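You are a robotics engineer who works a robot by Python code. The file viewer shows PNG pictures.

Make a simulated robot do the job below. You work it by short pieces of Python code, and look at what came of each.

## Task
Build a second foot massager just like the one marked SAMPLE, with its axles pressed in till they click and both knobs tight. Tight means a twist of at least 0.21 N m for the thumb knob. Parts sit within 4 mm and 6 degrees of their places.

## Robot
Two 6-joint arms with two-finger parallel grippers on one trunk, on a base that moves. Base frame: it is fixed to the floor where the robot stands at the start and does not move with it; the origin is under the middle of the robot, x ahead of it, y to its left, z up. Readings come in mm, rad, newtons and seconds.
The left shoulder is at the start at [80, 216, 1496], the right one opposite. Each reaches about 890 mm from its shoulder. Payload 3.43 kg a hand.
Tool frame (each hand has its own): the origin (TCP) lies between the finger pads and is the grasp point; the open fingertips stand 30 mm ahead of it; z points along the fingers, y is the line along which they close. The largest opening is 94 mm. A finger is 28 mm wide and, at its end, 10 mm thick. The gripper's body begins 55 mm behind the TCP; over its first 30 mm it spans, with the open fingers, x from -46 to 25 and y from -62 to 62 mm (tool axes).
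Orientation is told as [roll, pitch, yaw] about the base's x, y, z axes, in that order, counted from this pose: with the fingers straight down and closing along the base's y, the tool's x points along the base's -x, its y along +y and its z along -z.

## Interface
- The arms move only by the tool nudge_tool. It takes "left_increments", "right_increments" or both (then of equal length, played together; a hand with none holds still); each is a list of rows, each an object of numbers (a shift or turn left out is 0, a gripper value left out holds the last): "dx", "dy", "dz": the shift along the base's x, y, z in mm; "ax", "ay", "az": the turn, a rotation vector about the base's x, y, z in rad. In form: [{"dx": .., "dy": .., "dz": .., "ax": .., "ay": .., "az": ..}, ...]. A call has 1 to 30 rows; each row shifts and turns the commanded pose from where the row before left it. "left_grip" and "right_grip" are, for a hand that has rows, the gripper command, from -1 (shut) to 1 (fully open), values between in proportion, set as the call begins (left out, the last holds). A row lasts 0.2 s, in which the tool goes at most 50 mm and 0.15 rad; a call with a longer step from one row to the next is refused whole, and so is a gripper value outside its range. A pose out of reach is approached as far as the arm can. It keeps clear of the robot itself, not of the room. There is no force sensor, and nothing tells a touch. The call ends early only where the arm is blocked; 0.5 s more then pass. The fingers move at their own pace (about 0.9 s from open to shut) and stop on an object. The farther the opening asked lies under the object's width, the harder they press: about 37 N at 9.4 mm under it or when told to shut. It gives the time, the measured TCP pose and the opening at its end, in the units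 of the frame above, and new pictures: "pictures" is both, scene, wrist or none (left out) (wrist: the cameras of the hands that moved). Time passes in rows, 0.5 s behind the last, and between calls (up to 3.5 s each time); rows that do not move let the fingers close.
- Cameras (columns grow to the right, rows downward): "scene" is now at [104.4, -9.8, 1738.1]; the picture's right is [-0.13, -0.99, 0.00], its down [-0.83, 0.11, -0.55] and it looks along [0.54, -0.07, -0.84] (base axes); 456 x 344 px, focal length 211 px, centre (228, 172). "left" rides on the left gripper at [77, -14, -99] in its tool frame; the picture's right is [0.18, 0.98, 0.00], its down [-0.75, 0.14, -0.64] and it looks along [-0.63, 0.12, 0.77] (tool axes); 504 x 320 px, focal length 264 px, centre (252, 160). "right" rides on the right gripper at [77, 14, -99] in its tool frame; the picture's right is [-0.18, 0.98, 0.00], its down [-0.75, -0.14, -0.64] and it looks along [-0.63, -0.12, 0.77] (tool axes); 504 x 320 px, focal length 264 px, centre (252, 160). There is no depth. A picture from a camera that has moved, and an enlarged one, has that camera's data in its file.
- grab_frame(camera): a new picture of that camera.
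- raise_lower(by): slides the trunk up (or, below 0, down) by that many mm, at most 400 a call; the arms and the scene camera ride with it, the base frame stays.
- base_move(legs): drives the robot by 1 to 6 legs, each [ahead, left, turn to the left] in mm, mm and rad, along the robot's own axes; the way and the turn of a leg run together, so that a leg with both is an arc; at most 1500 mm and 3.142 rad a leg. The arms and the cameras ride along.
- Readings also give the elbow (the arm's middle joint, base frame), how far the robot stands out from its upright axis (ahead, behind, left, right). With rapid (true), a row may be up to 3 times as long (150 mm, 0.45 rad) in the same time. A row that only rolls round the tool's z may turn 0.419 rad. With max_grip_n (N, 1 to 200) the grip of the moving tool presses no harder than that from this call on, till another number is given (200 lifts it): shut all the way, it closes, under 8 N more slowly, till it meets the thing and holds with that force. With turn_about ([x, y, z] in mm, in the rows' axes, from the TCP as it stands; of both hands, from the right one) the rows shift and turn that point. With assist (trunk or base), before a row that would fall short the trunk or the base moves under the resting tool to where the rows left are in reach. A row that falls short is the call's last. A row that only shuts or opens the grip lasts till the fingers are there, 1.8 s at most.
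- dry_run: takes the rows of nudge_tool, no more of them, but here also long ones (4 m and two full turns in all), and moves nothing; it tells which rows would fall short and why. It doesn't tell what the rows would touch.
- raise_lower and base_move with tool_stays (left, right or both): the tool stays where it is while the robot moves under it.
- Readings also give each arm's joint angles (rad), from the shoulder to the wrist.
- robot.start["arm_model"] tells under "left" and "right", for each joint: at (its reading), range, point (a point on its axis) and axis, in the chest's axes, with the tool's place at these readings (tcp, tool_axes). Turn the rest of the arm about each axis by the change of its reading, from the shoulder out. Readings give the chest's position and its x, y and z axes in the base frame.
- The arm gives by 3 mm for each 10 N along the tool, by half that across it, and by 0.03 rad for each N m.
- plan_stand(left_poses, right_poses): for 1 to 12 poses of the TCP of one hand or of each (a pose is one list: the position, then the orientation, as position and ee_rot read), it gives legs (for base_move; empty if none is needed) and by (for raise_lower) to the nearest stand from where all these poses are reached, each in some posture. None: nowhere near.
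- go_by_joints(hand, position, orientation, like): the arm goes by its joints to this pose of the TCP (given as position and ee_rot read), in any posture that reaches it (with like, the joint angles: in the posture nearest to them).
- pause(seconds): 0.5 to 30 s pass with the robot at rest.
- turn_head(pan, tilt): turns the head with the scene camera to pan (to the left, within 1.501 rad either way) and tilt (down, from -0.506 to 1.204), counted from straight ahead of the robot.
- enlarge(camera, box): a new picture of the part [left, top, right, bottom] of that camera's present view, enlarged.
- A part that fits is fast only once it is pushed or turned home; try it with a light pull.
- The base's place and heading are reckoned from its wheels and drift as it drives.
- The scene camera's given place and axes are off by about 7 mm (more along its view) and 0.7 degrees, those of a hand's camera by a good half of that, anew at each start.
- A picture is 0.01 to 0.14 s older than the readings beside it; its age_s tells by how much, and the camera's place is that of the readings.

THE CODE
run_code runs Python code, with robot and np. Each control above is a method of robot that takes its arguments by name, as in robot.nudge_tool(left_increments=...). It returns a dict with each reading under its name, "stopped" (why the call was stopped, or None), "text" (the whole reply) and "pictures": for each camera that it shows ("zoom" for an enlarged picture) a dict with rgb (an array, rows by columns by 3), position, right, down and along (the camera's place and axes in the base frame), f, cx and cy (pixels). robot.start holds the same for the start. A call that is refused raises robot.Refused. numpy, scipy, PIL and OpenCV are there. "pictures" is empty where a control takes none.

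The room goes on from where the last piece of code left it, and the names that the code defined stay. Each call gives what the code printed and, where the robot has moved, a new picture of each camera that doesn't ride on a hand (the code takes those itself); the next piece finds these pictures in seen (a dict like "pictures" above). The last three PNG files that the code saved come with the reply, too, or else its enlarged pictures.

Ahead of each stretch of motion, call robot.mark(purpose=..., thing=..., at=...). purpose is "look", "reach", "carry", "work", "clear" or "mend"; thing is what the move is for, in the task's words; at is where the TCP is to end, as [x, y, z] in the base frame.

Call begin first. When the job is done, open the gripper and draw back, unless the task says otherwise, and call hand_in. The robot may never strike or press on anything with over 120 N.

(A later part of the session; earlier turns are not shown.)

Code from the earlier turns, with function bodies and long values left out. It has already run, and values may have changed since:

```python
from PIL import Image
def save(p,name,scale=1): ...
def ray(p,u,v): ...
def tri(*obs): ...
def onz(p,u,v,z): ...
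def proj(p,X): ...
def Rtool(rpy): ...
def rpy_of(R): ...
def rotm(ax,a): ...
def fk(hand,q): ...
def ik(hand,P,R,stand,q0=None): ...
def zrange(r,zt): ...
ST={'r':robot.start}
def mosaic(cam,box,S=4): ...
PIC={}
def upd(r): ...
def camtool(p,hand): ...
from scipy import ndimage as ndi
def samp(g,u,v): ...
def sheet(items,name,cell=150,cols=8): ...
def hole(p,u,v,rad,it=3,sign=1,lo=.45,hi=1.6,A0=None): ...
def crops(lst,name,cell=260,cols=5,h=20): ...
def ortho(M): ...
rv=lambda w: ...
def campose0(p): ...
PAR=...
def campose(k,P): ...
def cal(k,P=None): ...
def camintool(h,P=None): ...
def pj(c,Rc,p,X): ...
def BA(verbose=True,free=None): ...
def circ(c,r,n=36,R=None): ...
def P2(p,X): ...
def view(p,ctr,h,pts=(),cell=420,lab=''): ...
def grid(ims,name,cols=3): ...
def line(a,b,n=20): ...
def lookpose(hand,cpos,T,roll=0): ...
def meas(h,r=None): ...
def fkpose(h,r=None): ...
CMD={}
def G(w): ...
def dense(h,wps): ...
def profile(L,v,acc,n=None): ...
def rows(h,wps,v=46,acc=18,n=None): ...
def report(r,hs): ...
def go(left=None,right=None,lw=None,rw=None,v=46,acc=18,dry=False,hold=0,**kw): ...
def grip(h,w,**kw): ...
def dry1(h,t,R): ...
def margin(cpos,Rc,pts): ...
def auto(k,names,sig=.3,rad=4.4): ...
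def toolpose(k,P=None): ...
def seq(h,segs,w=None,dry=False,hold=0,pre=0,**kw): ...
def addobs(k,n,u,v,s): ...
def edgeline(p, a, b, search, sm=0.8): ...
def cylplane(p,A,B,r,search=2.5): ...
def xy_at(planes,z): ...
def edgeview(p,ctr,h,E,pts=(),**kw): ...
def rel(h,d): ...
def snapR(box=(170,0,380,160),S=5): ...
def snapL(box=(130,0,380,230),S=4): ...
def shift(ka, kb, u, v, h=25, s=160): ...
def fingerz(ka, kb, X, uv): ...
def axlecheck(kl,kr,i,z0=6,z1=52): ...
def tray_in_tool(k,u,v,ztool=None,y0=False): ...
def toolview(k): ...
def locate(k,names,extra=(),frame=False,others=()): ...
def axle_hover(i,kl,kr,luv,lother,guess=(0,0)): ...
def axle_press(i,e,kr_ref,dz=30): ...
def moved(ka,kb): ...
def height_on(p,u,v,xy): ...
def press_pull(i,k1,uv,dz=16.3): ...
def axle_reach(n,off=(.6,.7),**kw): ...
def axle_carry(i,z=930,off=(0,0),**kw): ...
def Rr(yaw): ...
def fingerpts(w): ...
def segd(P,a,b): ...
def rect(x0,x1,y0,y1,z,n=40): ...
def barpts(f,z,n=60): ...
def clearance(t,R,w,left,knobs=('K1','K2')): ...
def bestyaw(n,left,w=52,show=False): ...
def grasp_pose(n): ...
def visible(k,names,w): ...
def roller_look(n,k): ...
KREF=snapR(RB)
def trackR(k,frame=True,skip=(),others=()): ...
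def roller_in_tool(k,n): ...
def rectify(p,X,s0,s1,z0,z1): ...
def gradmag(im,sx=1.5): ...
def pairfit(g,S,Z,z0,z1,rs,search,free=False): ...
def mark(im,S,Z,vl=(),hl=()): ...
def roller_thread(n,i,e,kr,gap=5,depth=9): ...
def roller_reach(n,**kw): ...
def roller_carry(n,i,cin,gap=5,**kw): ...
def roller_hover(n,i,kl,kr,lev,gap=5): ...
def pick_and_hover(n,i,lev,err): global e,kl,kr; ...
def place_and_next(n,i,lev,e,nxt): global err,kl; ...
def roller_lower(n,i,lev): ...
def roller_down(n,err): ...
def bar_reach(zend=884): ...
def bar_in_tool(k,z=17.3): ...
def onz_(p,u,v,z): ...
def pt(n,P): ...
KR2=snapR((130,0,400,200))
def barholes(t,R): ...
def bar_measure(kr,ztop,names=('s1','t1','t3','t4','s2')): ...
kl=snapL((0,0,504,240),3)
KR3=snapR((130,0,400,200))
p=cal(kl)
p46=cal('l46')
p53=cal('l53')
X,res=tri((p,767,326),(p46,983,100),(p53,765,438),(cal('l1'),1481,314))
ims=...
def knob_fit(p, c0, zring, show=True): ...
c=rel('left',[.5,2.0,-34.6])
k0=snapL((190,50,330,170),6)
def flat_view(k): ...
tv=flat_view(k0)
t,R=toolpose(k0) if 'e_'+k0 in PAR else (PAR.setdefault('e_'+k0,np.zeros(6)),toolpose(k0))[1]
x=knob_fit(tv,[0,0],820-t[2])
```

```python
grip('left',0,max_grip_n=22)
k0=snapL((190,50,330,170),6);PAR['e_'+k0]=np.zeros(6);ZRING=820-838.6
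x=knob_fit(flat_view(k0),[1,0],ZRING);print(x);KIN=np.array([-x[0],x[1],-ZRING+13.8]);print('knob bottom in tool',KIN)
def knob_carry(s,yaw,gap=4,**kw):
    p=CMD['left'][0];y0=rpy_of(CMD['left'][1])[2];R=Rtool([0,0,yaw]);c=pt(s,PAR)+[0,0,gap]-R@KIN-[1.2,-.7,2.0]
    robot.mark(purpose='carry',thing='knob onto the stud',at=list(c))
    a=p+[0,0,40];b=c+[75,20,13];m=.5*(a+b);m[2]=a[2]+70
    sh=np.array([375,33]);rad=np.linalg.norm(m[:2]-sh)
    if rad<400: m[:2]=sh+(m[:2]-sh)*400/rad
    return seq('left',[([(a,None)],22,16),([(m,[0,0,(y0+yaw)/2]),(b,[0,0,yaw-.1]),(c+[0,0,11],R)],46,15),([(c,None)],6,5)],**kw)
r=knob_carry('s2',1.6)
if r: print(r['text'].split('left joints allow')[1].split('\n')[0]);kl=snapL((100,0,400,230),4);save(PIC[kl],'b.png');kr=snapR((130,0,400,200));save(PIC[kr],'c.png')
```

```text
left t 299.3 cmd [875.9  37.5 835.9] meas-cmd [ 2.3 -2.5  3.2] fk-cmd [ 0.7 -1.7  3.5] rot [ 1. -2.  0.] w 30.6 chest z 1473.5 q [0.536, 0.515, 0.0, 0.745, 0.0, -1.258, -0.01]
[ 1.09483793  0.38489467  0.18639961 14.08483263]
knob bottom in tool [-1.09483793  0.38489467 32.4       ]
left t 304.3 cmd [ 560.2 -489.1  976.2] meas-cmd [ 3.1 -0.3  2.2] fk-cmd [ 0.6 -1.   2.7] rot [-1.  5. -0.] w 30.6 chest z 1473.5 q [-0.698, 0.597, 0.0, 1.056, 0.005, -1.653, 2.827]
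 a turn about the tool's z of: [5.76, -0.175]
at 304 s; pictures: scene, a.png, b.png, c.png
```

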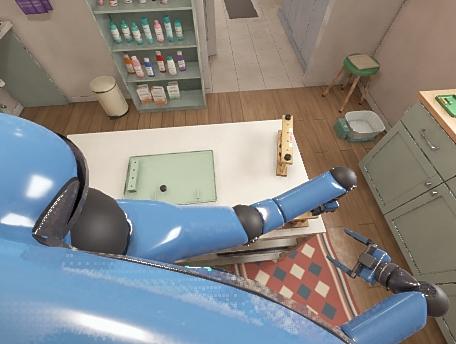

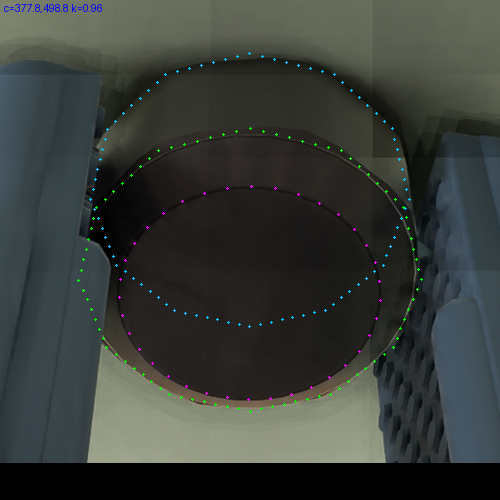

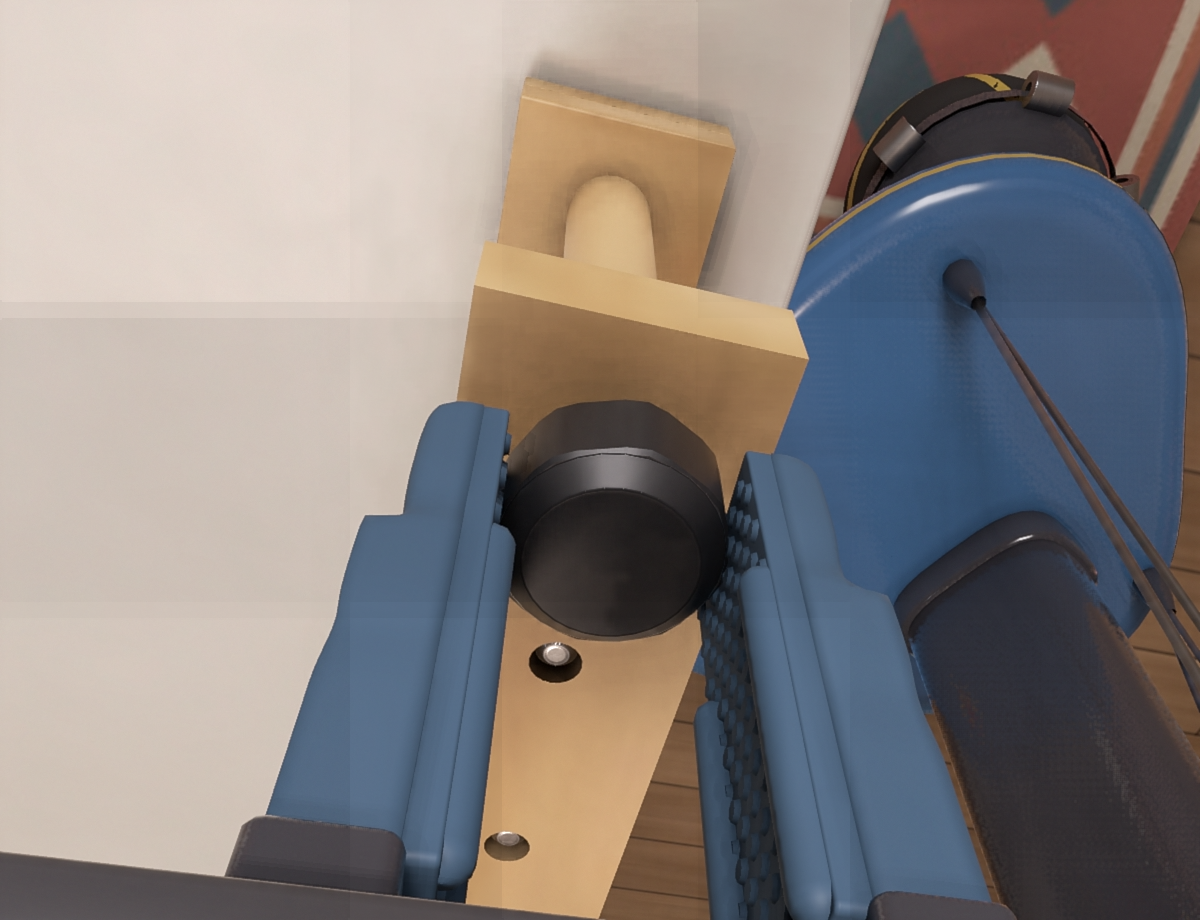

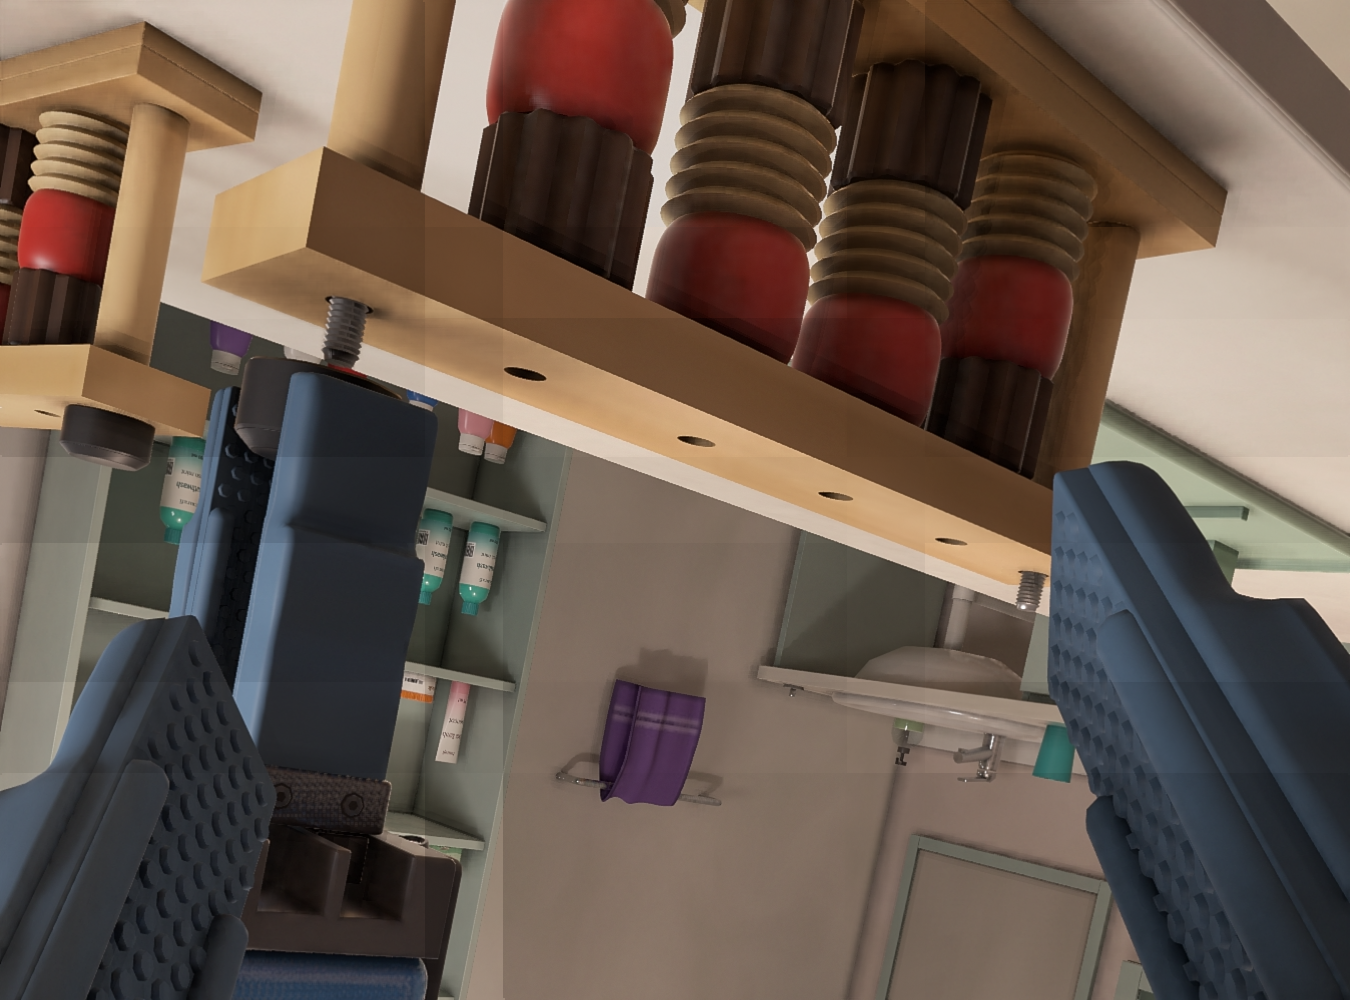

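```python
_pt2=pt
def fpt(P,a,b,z): f=P['frame'];d=np.array([np.cos(f[2]),np.sin(f[2])]);return np.r_[f[:2]+a*d+b*np.array([-d[1],d[0]]),f[3]+z]
def pt(n,P):
    # c: base top corner, d: bar top corner; then end (1 near, 2 far) and side (p: +x, m: -x); u: bar top holes
    if n[0] in 'cd' and len(n)==3: return fpt(P,148*(1 if n[1]=='2' else -1),25*(1 if n[2]=='p' else -1),0 if n[0]=='c' else 110.3)
    if n[0]=='u': return _pt2('h'+n[1],P)+[0,0,110.3]
    return _pt2(n,P)
PAR['e_'+kl]=np.zeros(6)
it=locate(kl,[],[('t4',555,654,1),('t3',507,839.5,1),('c2p',523.5,96,1),('c2m',734,149,1),('d2p',475,285.5,2),('d2m',808.5,358,2)])
p=cal(kl);crops([(kl,*P2(p,pt(n,PAR)),20) for n in ('t4','t3','c2p','c2m','d2p','d2m')],'b.png',cell=200,cols=6)
t,R=toolpose(kl);print(np.round(t,2),PAR['e_'+kl]);kb=t+R@KIN;print('knob bottom - stud top',kb-pt('s2',PAR))
def track2(k):
    ex=[]
    for n,q in REF3.items():
        d,m=shift(KR3,k,*q,22,25)
        if m>.85: ex.append((n,*(np.array(q)+d),1.))
    locate(k,[],ex);return [e[0] for e in ex]
PAR['e_'+KR3]=PAR['e_'+KR2].copy();PIC[KR3]['c0']=PIC[KR2]['c0'];print('ref shift',shift(KR2,KR3,1210,215,30,20)[0],shift(KR2,KR3,140,60,30,20)[0])
REF3={n:P2(cal(KR3),pt(n,PAR)) for n in ('u1','u2','u3','u4','d2m','d2p','c1m')};print(track2(kr))
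T=pt('s2',PAR);im,eR,S,Z=rectify(cal(kr),T,-30,30,-22,40);mark(im,S,Z,[(0,-14,4,(0,255,0)),((kb-T)@eR-16,0,20,(0,255,255)),((kb-T)@eR+16,0,20,(0,255,255))],(0,4,-12.5)).save('c.png');print(eR)
x=knob_fit(flat_view(kl),[1,0],ZRING);print(x)
```

```text
rms 1.12 big []
[ 561.85 -491.23  978.16] [-1.2214643  -1.30283351 -0.16407577 -0.46969774  0.25711605  0.70993576]
knob bottom - stud top [ 0.24239998 -1.5363295   3.92755662]
ref shift [-0.25875029 -0.50309643] [-0.3647404  -0.62809601]
rms 7.27 big [('r140', 'd2p', [-21.6, -12.7])]
rms 0.71 big []
['u2', 'u3', 'u4', 'd2m', 'd2p', 'c1m']
[ 0.41009244 -0.91204396  0.        ]
[ 1.02632303  0.20169836  0.24983158 14.12533621]
at 304 s; pictures: b.png, c.png, a.png
```

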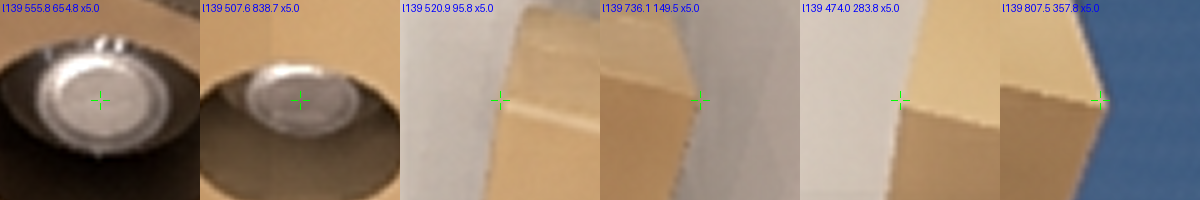

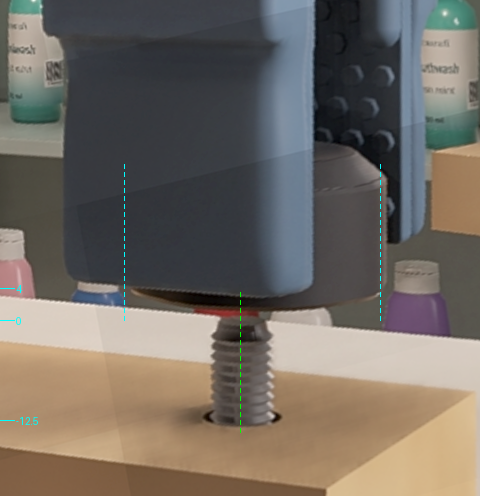

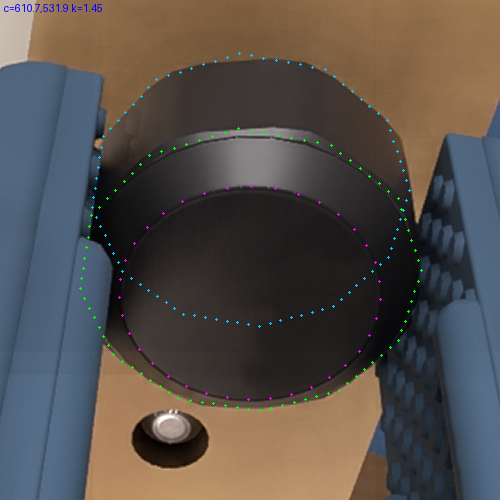

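```python
def knob_view(k,s,ref=None):
    track2(k);T=pt(s,PAR);im,eR,S,Z=rectify(cal(k),T,-30,30,-22,30);return mark(im,S,Z,[(0.2,-16,-12,(0,255,0))],(0,-4,-8,-12.5))
REF3.pop('d2p')
c=rel('left',[-.3,1.9,-9]);robot.mark(purpose='carry',thing='knob onto the stud',at=list(c))
r=seq('left',[([(c+[0,0,7.5],None),(c,None)],2.5,2)])
kr0=kr;kr=snapR((130,0,400,200));kl=snapL((100,0,400,230),4)
grid([knob_view(kr0,'s2'),knob_view(kr,'s2')],'c.png',2)
def lpose(kl,names=(('t4',),)):
    PAR['e_'+kl]=np.zeros(6);p=cal(kl);return p
ex=[(n,*(np.array(q)+shift(kl0,kl,*q,h,70)[0]),s) for kl0 in ['l139'] for n,q,h,s in [('t4',(555,654),16,1),('c2p',(521.5,96),25,1),('c2m',(735.5,149),25,1),('d2p',(474.5,285),25,2),('d2m',(808.5,358),25,2)]]
locate(kl,[],ex);t,R=toolpose(kl);print('knob bottom - stud top',t+R@KIN-pt('s2',PAR),'knob px shift',shift('l139',kl,612,470,45,20)[0])
```

```text
left t 305.5 cmd [ 559.9 -487.2  967.2] meas-cmd [1.8 0.2 0.8] fk-cmd [ 1.1 -0.1  1.6] rot [-1.  5. -0.] w 30.6 chest z 1473.4 q [-0.696, 0.59, 0.0, 1.037, 0.005, -1.628, 2.826]
rms 0.71 big []
rms 0.7 big []
rms 0.8 big []
knob bottom - stud top [-0.54940736  0.82621976 -5.58653311] knob px shift [-0.18641558 -0.4014436 ]
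at 306 s; pictures: scene, c.png
```

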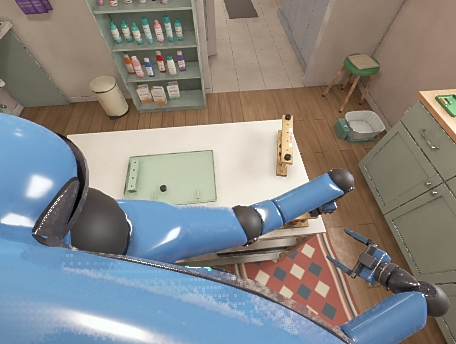

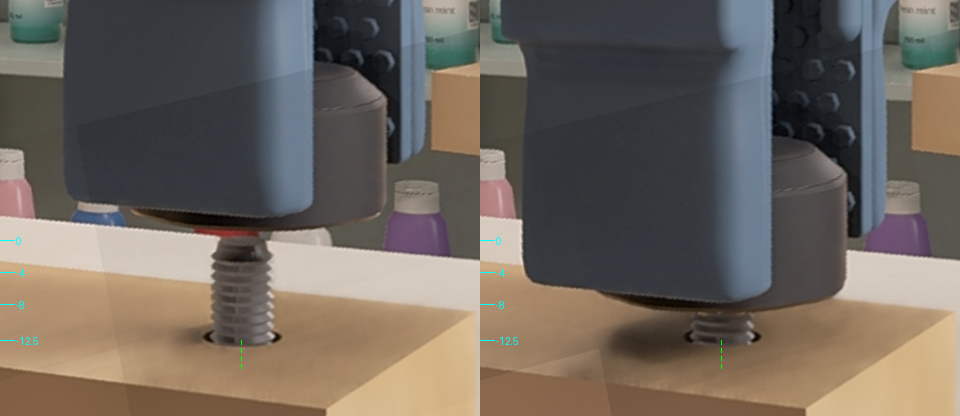

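```python
def knob_state(s='s2',ref='l139',feats=None):
    global kr,kl
    kr=snapR((130,0,400,200));kl=snapL((100,0,400,230),4)
    feats=feats or [('t4',(555,654),16,1),('c2p',(521.5,96),25,1),('c2m',(735.5,149),25,1),('d2p',(474.5,285),25,2),('d2m',(808.5,358),25,2)]
    ex=[(n,*(np.array(q)+shift(ref,kl,*q,h,90)[0]),s_) for n,q,h,s_ in feats]
    locate(kl,[],ex);t,R=toolpose(kl);print('knob bottom - stud top',np.round(t+R@KIN-pt(s,PAR),2),'true-cmd',np.round(t-CMD['left'][0],2),'knob px shift',np.round(shift(ref,kl,612,470,45,20)[0],1))
c=rel('left',[.3,-.3,-7]);robot.mark(purpose='carry',thing='knob onto the stud',at=list(c))
r=seq('left',[([(c,None)],2.5,2)]);kr0=kr;knob_state()
grid([knob_view(kr0,'s2'),knob_view(kr,'s2')],'c.png',2)
```

```text
left t 306.5 cmd [ 560.2 -487.5  960.2] meas-cmd [2.  0.5 6. ] fk-cmd [1.4 1.5 6.4] rot [1. 3. 0.] w 30.6 chest z 1472.7 q [-0.698, 0.599, 0.0, 1.014, 0.003, -1.616, 2.826]
rms 0.59 big []
knob bottom - stud top [-0.29  0.17 -7.  ] true-cmd [ 0.99 -2.15  7.  ] knob px shift [ 0.1 -0.8]
rms 0.7 big []
rms 0.42 big []
at 307 s; pictures: scene, c.png
```

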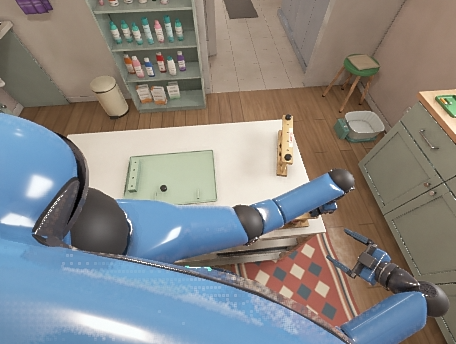

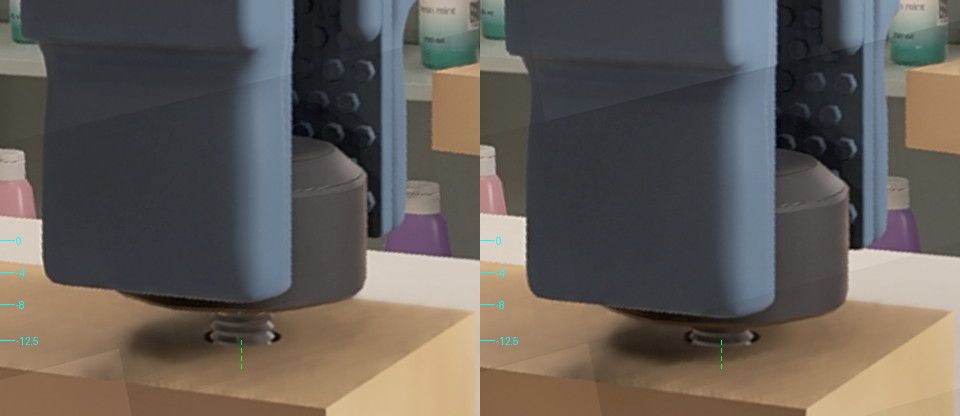

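```python
Rz=CMD['left'][1];ax=Rz[:,2];piv=Rz@[KIN[0],.3,0]
for nm,rr,kw in [('pure',[{'az':-.4}]*14,{}),('about',[{'az':-.4}]*14,{'turn_about':list(piv)}),('shift',[{'az':-.4,'dz':-.1,'dx':.3}]*14,{})]:
    try: print(nm,robot.dry_run(left_increments=rr,**kw)['text'])
    except Exception as ex_: print(nm,'ERR',ex_)
print(ST['r']['text'])
```

```text
pure every row is in reach
about every row is in reach
shift every row is in reach
t: 306.5
left_position: [562.2, -487.0, 966.2]
left_ee_rot: [0.003, -0.001, 1.6]
left_gripper_width: 30.6
left_joint angles: [-0.698, 0.599, 0.0, 1.014, 0.003, -1.616, 2.826]
left_elbow: [455.9, -190.6, 1194.7]
right_position: [401.6, -519.6, 1009.9]
right_ee_rot: [-0.524, -0.83, 1.188]
right_gripper_width: 94.0
right_joint angles: [0.688, -0.201, 0.0, 1.946, 0.969, -1.81, -1.953]
right_elbow: [148.4, -304.8, 1112.5]
left joints allow a turn about the tool's z of: [5.76, -0.175]
trunk travel left (down, up): [-804.0, 36.0]
robot x, y, heading: [197.3, -113.0, -0.529]
stands out: [581.0, 409.0, 374.0, 459.0]
chest position: [197.3, -110.7, 1472.7]
chest axes: [[0.8639, -0.5037, 0.0011], [0.5037, 0.8639, -0.0007], [-0.0006, 0.0012, 1.0]]
head pan, tilt: [0.419, 1.03]
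at 307 s; pictures: scene
```

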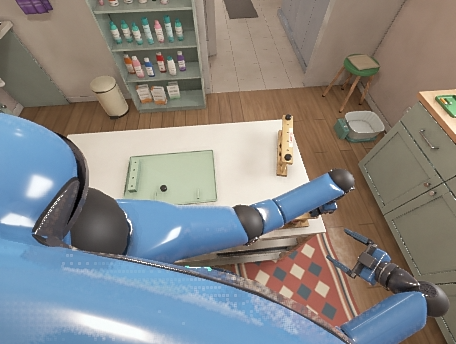

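```python
def turn(ang,dz=0.,piv=(0,0),step=.38,w=None,pre=0,shift_xy=(0,0),**kw):
    p,R=CMD['left'];pv=np.array([piv[0],piv[1],0.]);C0=p+R@pv;L=abs(ang)
    for st in (step,.145):
        t=profile(L,st,st*.6)/L;rr=[{'dx':0.}]*pre;q=p.copy();a0=0
        if len(t)+pre>30: print('too many rows');return None
        for f in t:
            Rn=rv([0,0,ang*f])@R;qn=C0+np.r_[shift_xy,dz]*f-Rn@pv;d=qn-q
            rr.append(dict(dx=float(d[0]),dy=float(d[1]),dz=float(d[2]),az=float(ang*f-a0)));q=qn;a0=ang*f
        if w is not None: kw['left_grip']=G(w)
        try: r=robot.nudge_tool(left_increments=rr,**kw)
        except robot.Refused as ex_: print('refused:',ex_);continue
        upd(r);CMD['left']=(q,Rn);report(r,['left'])
        if r.get('stopped') or 'short' in r['text']: print(r['text'])
        return r
def knob_height(k,s):
    # lowest visible edge of the knob in the rectified right view, and the frame's shift
    track=track2(k);T=pt(s,PAR);im,eR,S,Z=rectify(cal(k),T,-30,30,-22,30);return im,S,Z
def frame_px(ka,kb): return {n:np.round(shift(ka,kb,u,v,28,40)[0],1).tolist() for n,(u,v) in dict(sample=(140,60),far_end=(325,180),near_end=(1210,215)).items()}
robot.mark(purpose='work',thing='screw the knob down',at=list(CMD['left'][0]))
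kr0=kr;r=turn(-np.pi,dz=.8,piv=(KIN[0],.3))
kr=snapR((130,0,400,200));kl=snapL((100,0,400,230),4);print(frame_px(kr0,kr))
grid([knob_view(kr0,'s2'),knob_view(kr,'s2')],'c.png',2);save(PIC[kl],'b.png')
```

```text
left t 308.9 cmd [ 559.6 -485.3  961. ] meas-cmd [ 2.1 -2.   4.8] fk-cmd [ 2.7 -3.1  4.6] rot [-4. -1.  2.] w 30.3 chest z 1472.2 q [-0.698, 0.59, 0.0, 1.03, 0.0, -1.614, -0.314]
{'sample': [3.2, 2.9], 'far_end': [5.0, 6.8], 'near_end': [1.3, 1.6]}
rms 0.42 big []
rms 0.67 big []
at 309 s; pictures: scene, c.png, b.png
```

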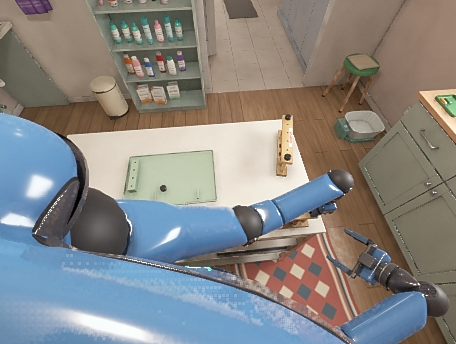

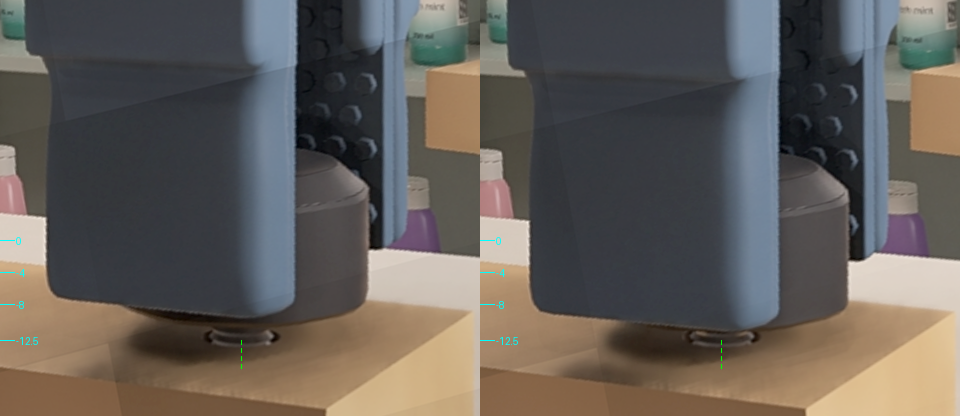

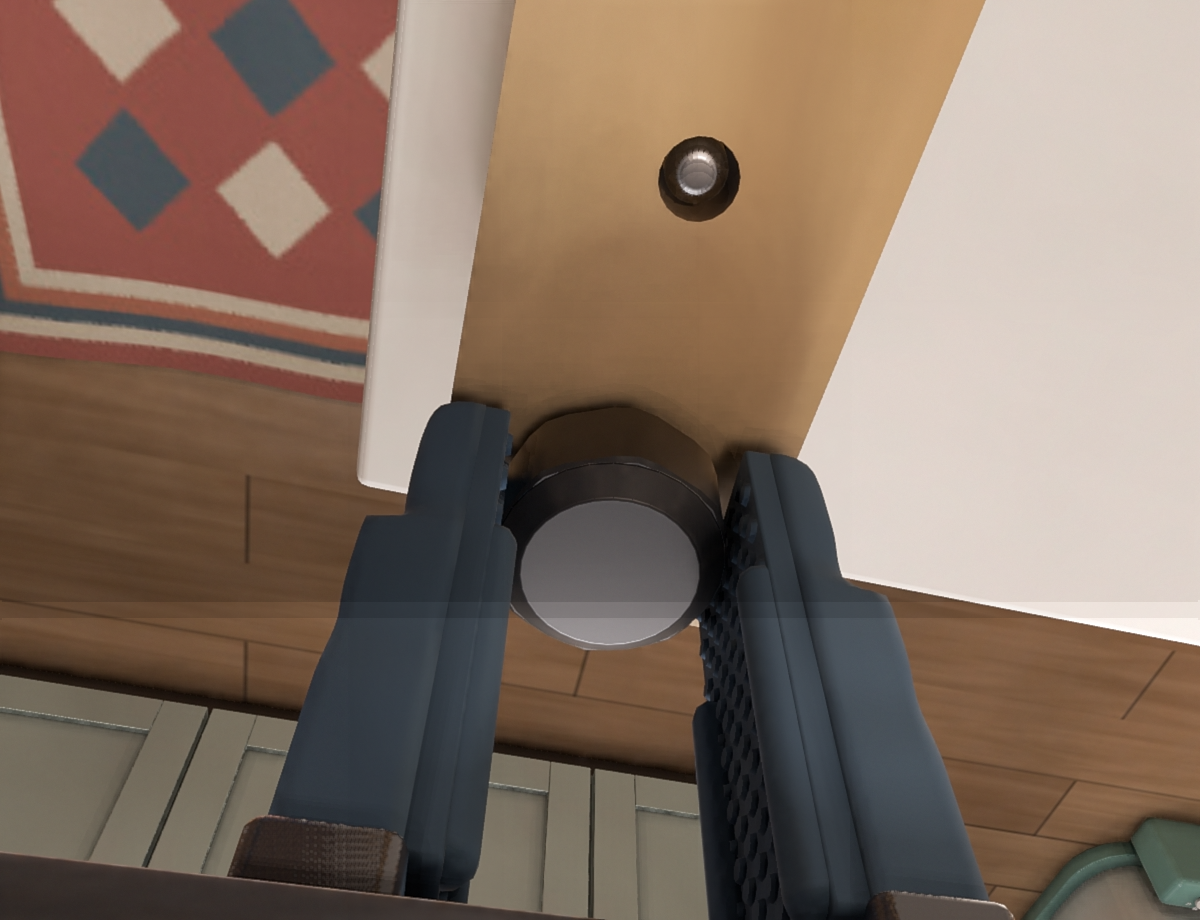

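```python
def ring_z(k,s):
    # height of the knob's chamfer ring at its free (right) outline edge and of its top, in the rectified right view
    im,S,Z=knob_height(k,s);return im,S,Z
kr0=kr;r=turn(-2.55,dz=.3,piv=(-1.3,.2))
kr=snapR((130,0,400,200));kl=snapL((100,0,400,230),4);print(frame_px(kr0,kr))
grid([knob_view(kr0,'s2'),knob_view(kr,'s2')],'c.png',2);save(PIC[kl],'b.png')
```

```text
left t 311.0 cmd [ 560.7 -487.5  961.3] meas-cmd [ 0.7 -1.2  2.3] fk-cmd [ 1.5 -0.9  3.1] rot [-4.  2.  2.] w 30.3 chest z 1472.2 q [-0.698, 0.593, 0.0, 1.021, 0.002, -1.611, -2.862]
{'sample': [-0.8, -0.7], 'far_end': [-1.0, -1.1], 'near_end': [0.2, -0.3]}
rms 0.67 big []
rms 0.42 big []
at 311 s; pictures: scene, c.png, b.png
```

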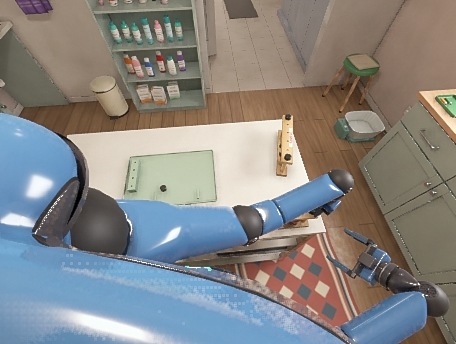

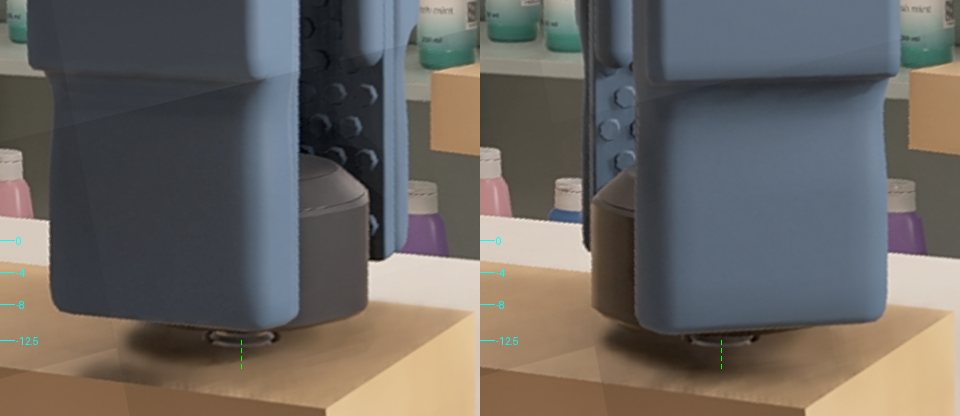

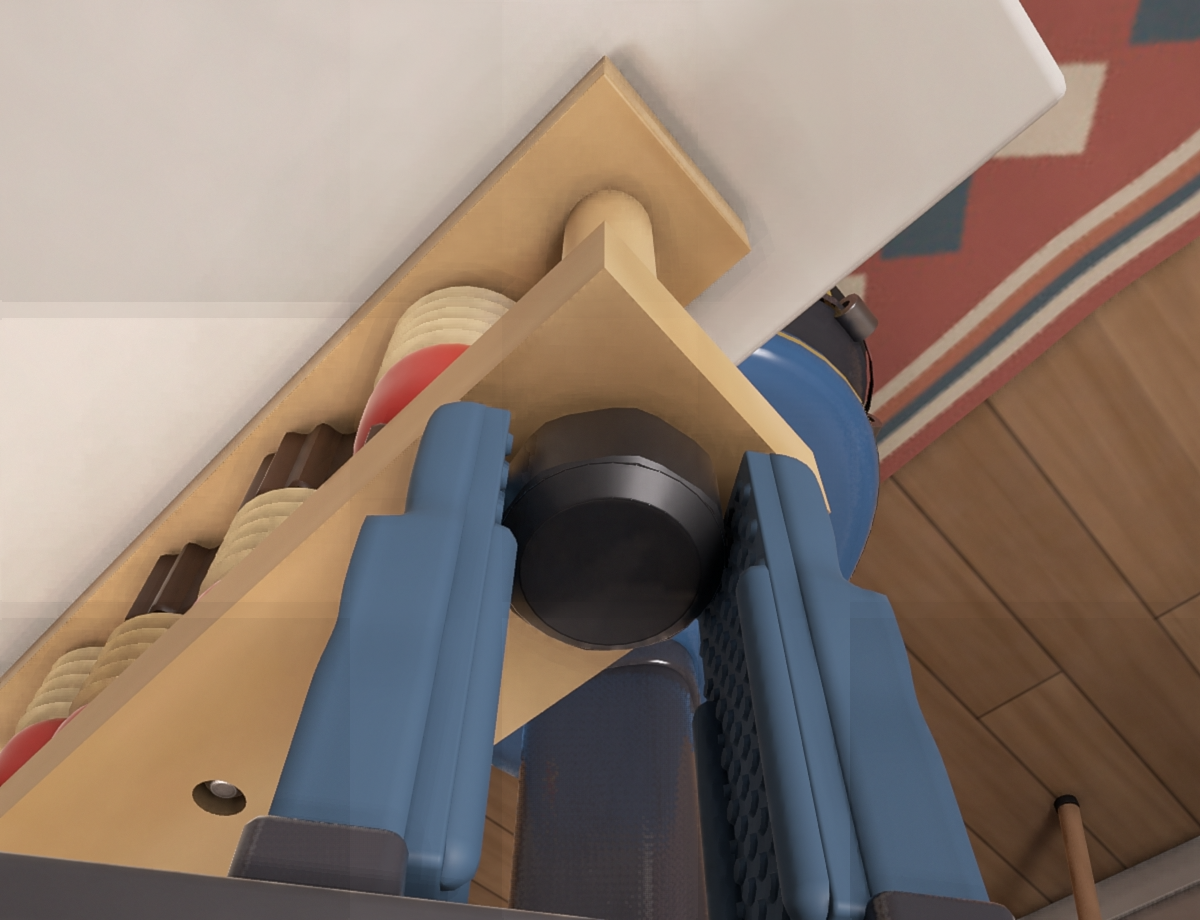

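```python
def rewind(shift_xy=(0,0),z=961.5,ang=5.7):
    robot.mark(purpose='work',thing='new grip on the knob',at=list(np.r_[CMD['left'][0][:2]+shift_xy,z]))
    return turn(ang,dz=z-CMD['left'][0][2],w=43,pre=2,step=.41,shift_xy=shift_xy)
r=rewind((CMD['left'][1]@[-1.3,.2,0])[:2],962)
kr=snapR((130,0,400,200));kl=snapL((100,0,400,230),4)
ex=[(n,*(np.array(q)+shift('l139',kl,*q,h,110)[0]),s_) for n,q,h,s_ in [('t4',(555,654),16,1),('c2p',(521.5,96),25,1),('c2m',(735.5,149),25,1),('d2p',(474.5,285),25,2),('d2m',(808.5,358),25,2)]]
locate(kl,[],ex);t,R=toolpose(kl);print('tool - stud top',np.round(t-pt('s2',PAR),2))
def knob_top(p,c0,z0,r=12.):
    # fit the top face's circle: returns x,y at height z0
    L=np.log(p['rgb'].astype(float)+15);g=np.sqrt(np.sqrt(sum(ndi.gaussian_gradient_magnitude(L[...,c],1.)**2 for c in range(3))))
    def sc(x): Q=P2(p,circ([x[0],x[1],z0],x[2],90));return samp(g,Q[:,0],Q[:,1]).mean()
    best=max((sc([c0[0]+dx,c0[1]+dy,rr]),c0[0]+dx,c0[1]+dy,rr) for dx in np.arange(-3,3.1,.2) for dy in np.arange(-3,3.1,.2) for rr in (r-.15,r,r+.15))
    from scipy.optimize import minimize
    x0=np.array(best[1:]);return minimize(lambda x:-sc(x),x0,method='Nelder-Mead',options=dict(initial_simplex=np.vstack([x0,x0+np.eye(3)*.1]))).x
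p=cal(kl);x=knob_top(p,pt('s2',PAR)[:2],950.5);print(x,'top over base',height_on(p,*P2(p,[x[0],x[1],950.5]),pt('s2',PAR)))
grid([knob_view(kr,'s2').resize((960,832),Image.LANCZOS)],'c.png',1);save(PIC[kl],'b.png')
```

```text
left t 315.4 cmd [ 559.8 -486.6  962. ] meas-cmd [ 2.2 -1.4 -0.8] fk-cmd [ 1.4 -1.9 -0.3] rot [ 0. -2.  5.] w 43.5 chest z 1472.5 q [-0.702, 0.597, 0.0, 1.005, -0.003, -1.602, 2.841]
rms 0.7 big []
tool - stud top [-0.08 -0.96 19.58]
[ 560.53493401 -488.42998699   12.07916506] top over base (np.float64(131.99), 0.42)
rms 0.47 big []
at 315 s; pictures: scene, c.png, b.png
```

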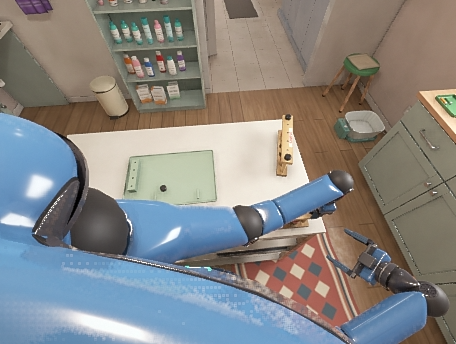

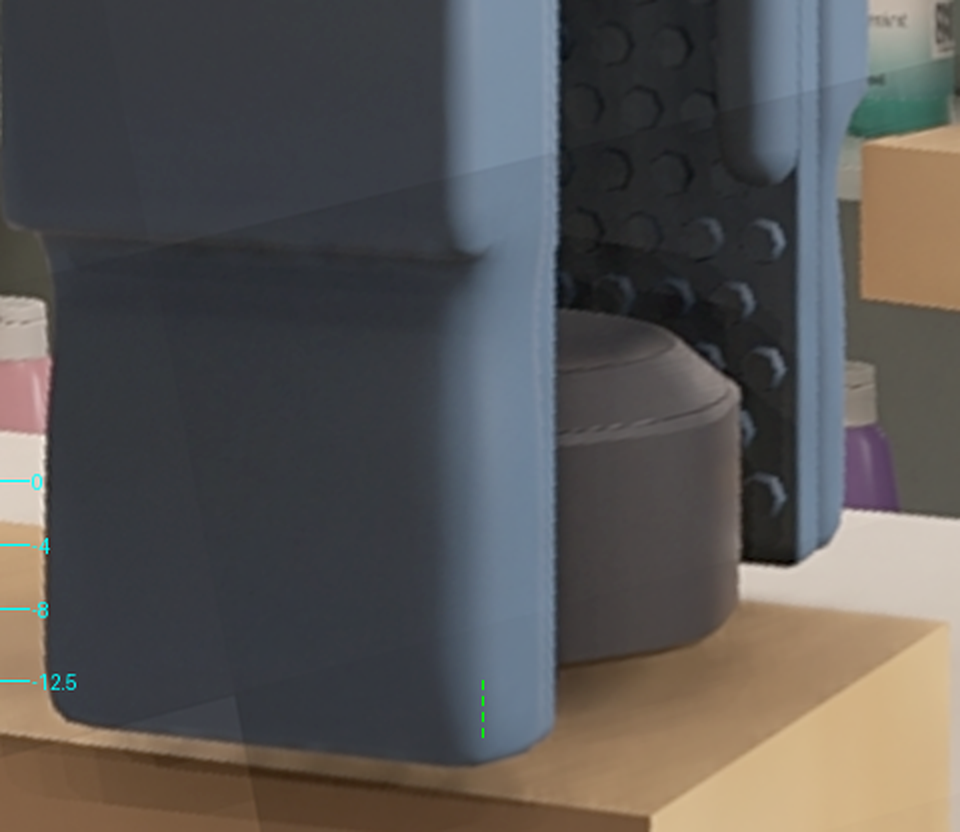

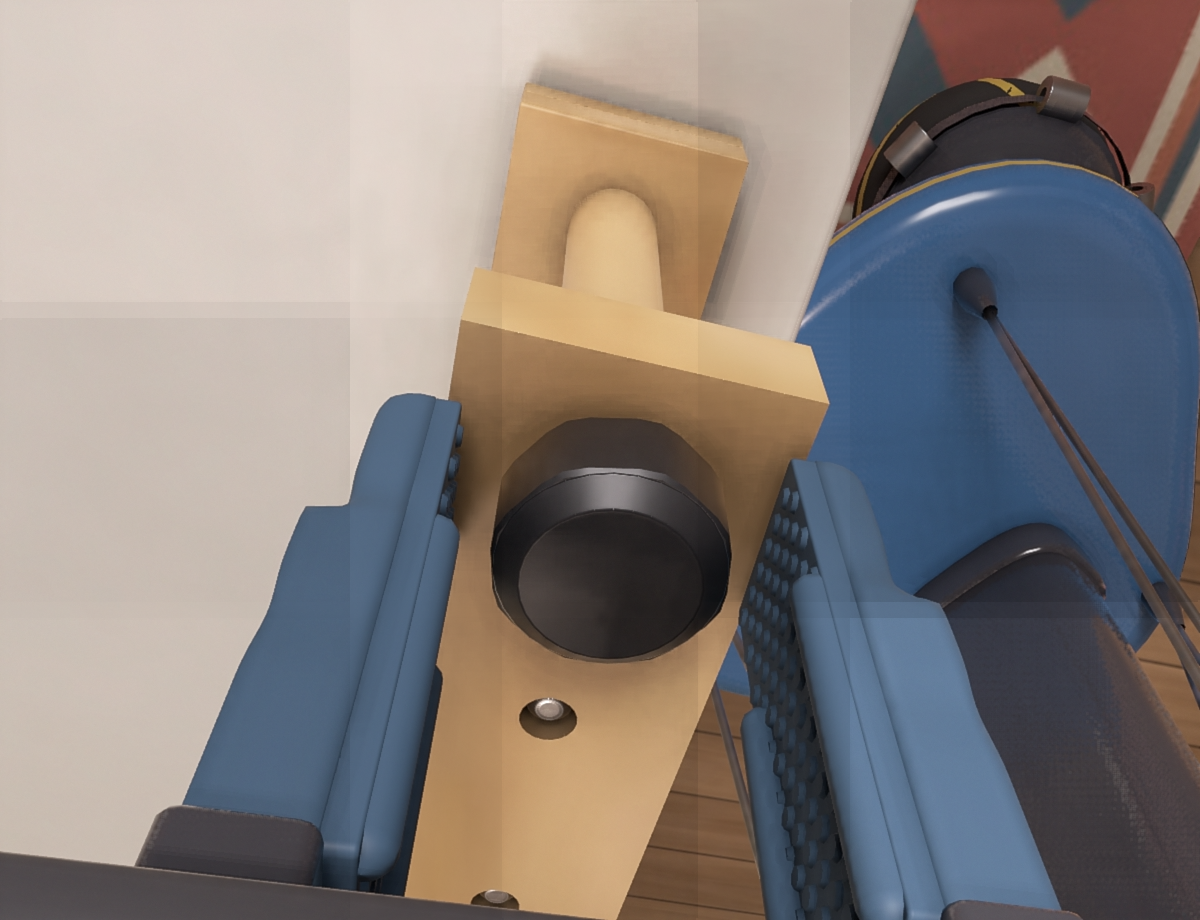

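```python
def knob_z(k,s,show=True):
    track2(k);p=cal(k);T=pt(s,PAR);_,eR,_,_=rectify(p,T,-1,1,-1,1)
    L=np.log(p['rgb'].astype(float)+15);g=np.sqrt(np.sqrt(sum(ndi.gaussian_gradient_magnitude(L[...,c],.9)**2 for c in range(3))))
    def pts(z,s0,side):
        A=circ(T+s0*eR+[0,0,z],12,120);B=circ(T+s0*eR+[0,0,z-3.2],15.6,120);v=np.array([-eR[1],eR[0],0]);v*=np.sign(v@(T-p['position']))
        A=A[side*(A-T)@eR>KZ['min']];B=B[(side*(B-T)@eR>KZ['min'])&((B-T)@v<0)];return np.vstack([A,B])
    def sc(z,s0,side): Q=P2(p,pts(z,s0,side));return samp(g,Q[:,0],Q[:,1]).mean()
    b=max((sc(z,s0,KZ['side']),z,s0) for z in np.arange(2,12,.05) for s0 in np.arange(-1,1.3,.2))
    if show: grid([view(p,T+[0,0,2],22,[pts(b[1],b[2],KZ['side'])],cell=500)],'a.png')
    return round(b[1],2),round(b[2],1)
KZ={'min':6,'side':1}
print('top over stud tip',knob_z(kr,'s2'),'at first contact',knob_z([k for k in PIC if k[0]=='r'][-4],'s2',False))
def stroke(ang=5.7,dz=-1.1,shift_xy=(0,0),step=.41):
    robot.mark(purpose='work',thing='screw the knob down',at=list(rel('left',[*shift_xy,dz])))
    if np.hypot(*shift_xy)>0: seq('left',[([(rel('left',[*shift_xy,0]),None)],3,3)],w=0,hold=2)
    else: grip('left',0)
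    return turn(-ang,dz=dz,step=step)
kr0=kr;stroke(shift_xy=(-.3,1.0));k=snapR((130,0,400,200));print(frame_px(kr0,k))
rewind(z=962.8);kr=snapR((130,0,400,200));print('top over stud tip',knob_z(kr,'s2'),frame_px(kr0,kr))
```

```text
rms 0.47 big []
rms 0.42 big []
top over stud tip (np.float64(8.65), np.float64(0.8)) at first contact (np.float64(9.6), np.float64(0.8))
left t 316.5 cmd [ 559.5 -485.6  962. ] meas-cmd [ 3.5 -0.3 -1.5] fk-cmd [ 1.4 -1.7 -1.4] rot [ 0. -2.  5.] w 30.5 chest z 1472.4 q [-0.702, 0.593, 0.0, 1.009, -0.003, -1.602, 2.841]
left t 320.8 cmd [ 559.5 -485.6  960.9] meas-cmd [ 2.9  0.9 -0.6] fk-cmd [ 3.6 -1.4  0.8] rot [ 1. -0.  1.] w 30.4 chest z 1473.1 q [-0.7, 0.586, 0.0, 1.023, -0.002, -1.607, -2.862]
{'sample': [0.6, 1.1], 'far_end': [7.9, 9.3], 'near_end': [2.0, 2.2]}
left t 326.0 cmd [ 559.5 -485.6  962.8] meas-cmd [ 3.1 -1.3 -0.7] fk-cmd [ 2.2 -0.4 -0.7] rot [-1. -0. -0.] w 43.3 chest z 1472.8 q [-0.698, 0.588, 0.0, 1.021, 0.002, -1.607, 2.834]
rms 0.61 big []
top over stud tip (np.float64(7.5), np.float64(0.8)) {'sample': [0.0, 0.0], 'far_end': [3.0, 2.0], 'near_end': [0.4, 1.4]}
at 326 s; pictures: scene, a.png
```

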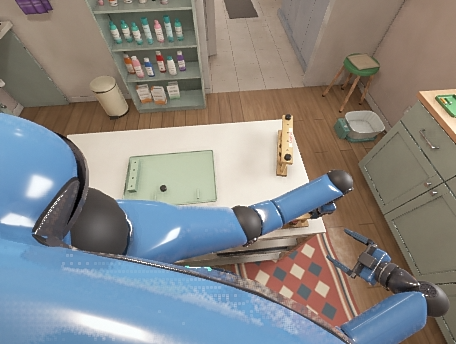

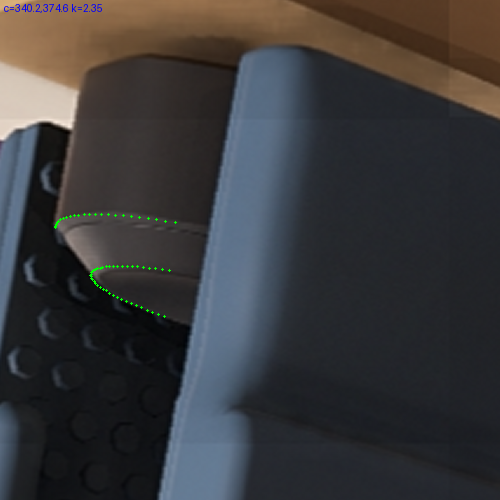

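```python
for j in range(2):
    kr0=kr;stroke(dz=-2.6);k=snapR((130,0,400,200));print('   at stroke end',frame_px(kr0,k))
    rewind(z=963.3);kr=snapR((130,0,400,200));zk=knob_z(kr,'s2');print('top over stud tip',zk,frame_px(kr0,kr))
    if zk[0]<5.9: break
grid([knob_view(kr,'s2')],'c.png',1)
```

```text
left t 326.9 cmd [ 559.5 -485.6  962.8] meas-cmd [ 2.6 -1.4 -0.3] fk-cmd [ 2.1  0.1 -0.7] rot [-3. -2.  3.] w 30.6 chest z 1472.9 q [-0.7, 0.588, 0.0, 1.021, -0.002, -1.609, 2.836]
left t 330.5 cmd [ 559.5 -485.6  960.2] meas-cmd [ 3.  -0.9  1.2] fk-cmd [ 0.7 -1.5  1.8] rot [ 5.  1. -4.] w 30.4 chest z 1472.9 q [-0.702, 0.595, 0.0, 1.007, -0.002, -1.606, -2.866]
   at stroke end {'sample': [-1.0, -1.3], 'far_end': [1.2, -2.4], 'near_end': [-1.0, -0.5]}
left t 335.0 cmd [ 559.5 -485.6  963.3] meas-cmd [ 1.6  1.5 -0.4] fk-cmd [ 0.8 -0.6  0.2] rot [1. 1. 5.] w 42.4 chest z 1473.6 q [-0.7, 0.588, 0.0, 1.023, -0.002, -1.613, 2.841]
rms 0.61 big []
top over stud tip (np.float64(6.3), np.float64(0.8)) {'sample': [0.1, 0.1], 'far_end': [4.1, -0.1], 'near_end': [0.6, -0.2]}
left t 336.2 cmd [ 559.5 -485.6  963.3] meas-cmd [ 1.9  1.4 -0.7] fk-cmd [ 0.1 -1.   0.2] rot [1. 1. 5.] w 30.6 chest z 1473.6 q [-0.7, 0.588, 0.0, 1.023, 0.0, -1.613, 2.84]
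left t 339.8 cmd [ 559.5 -485.6  960.7] meas-cmd [1.9 0.  0.2] fk-cmd [-0.5 -0.8 -0.1] rot [ 1.  3. -3.] w 30.6 chest z 1472.0 q [-0.7, 0.588, 0.0, 1.018, 0.002, -1.606, -2.868]
   at stroke end {'sample': [-0.9, -1.1], 'far_end': [0.9, -0.8], 'near_end': [-0.7, 0.4]}
left t 344.0 cmd [ 559.5 -485.6  963.3] meas-cmd [ 1.7  0.5 -1. ] fk-cmd [ 2.2 -0.8  0.3] rot [-1.  5.  1.] w 42.6 chest z 1472.6 q [-0.698, 0.59, 0.0, 1.023, 0.003, -1.613, 2.838]
rms 0.74 big []
top over stud tip (np.float64(5.25), np.float64(0.8)) {'sample': [-0.1, 0.1], 'far_end': [3.2, 1.5], 'near_end': [0.7, 0.3]}
rms 0.74 big []
at 344 s; pictures: scene, a.png, c.png
```

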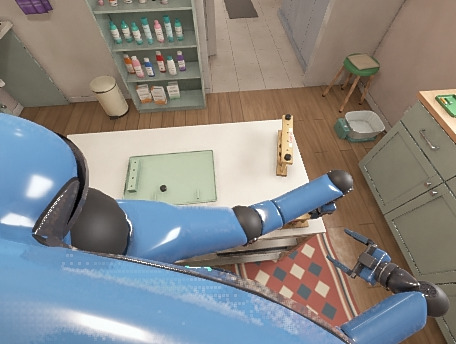

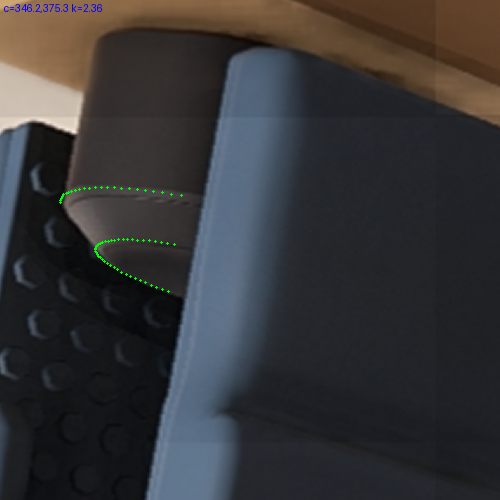

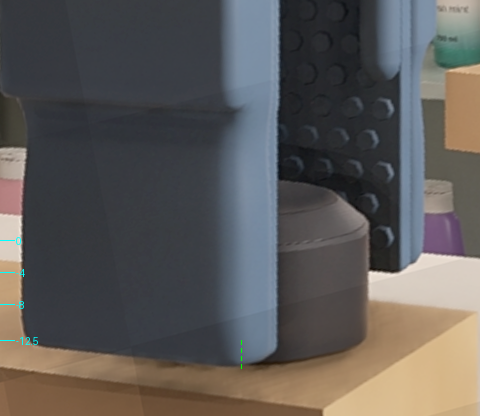

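```python
kr=snapR((130,0,400,200)); kl=snapL()
print(knob_z(kr,'s2'))
save(PIC[kr],'b.png'); save(PIC[kl],'c.png')
```

```text
rms 0.65 big []
(np.float64(5.25), np.float64(0.8))
at 344 s; pictures: a.png, b.png, c.png
```

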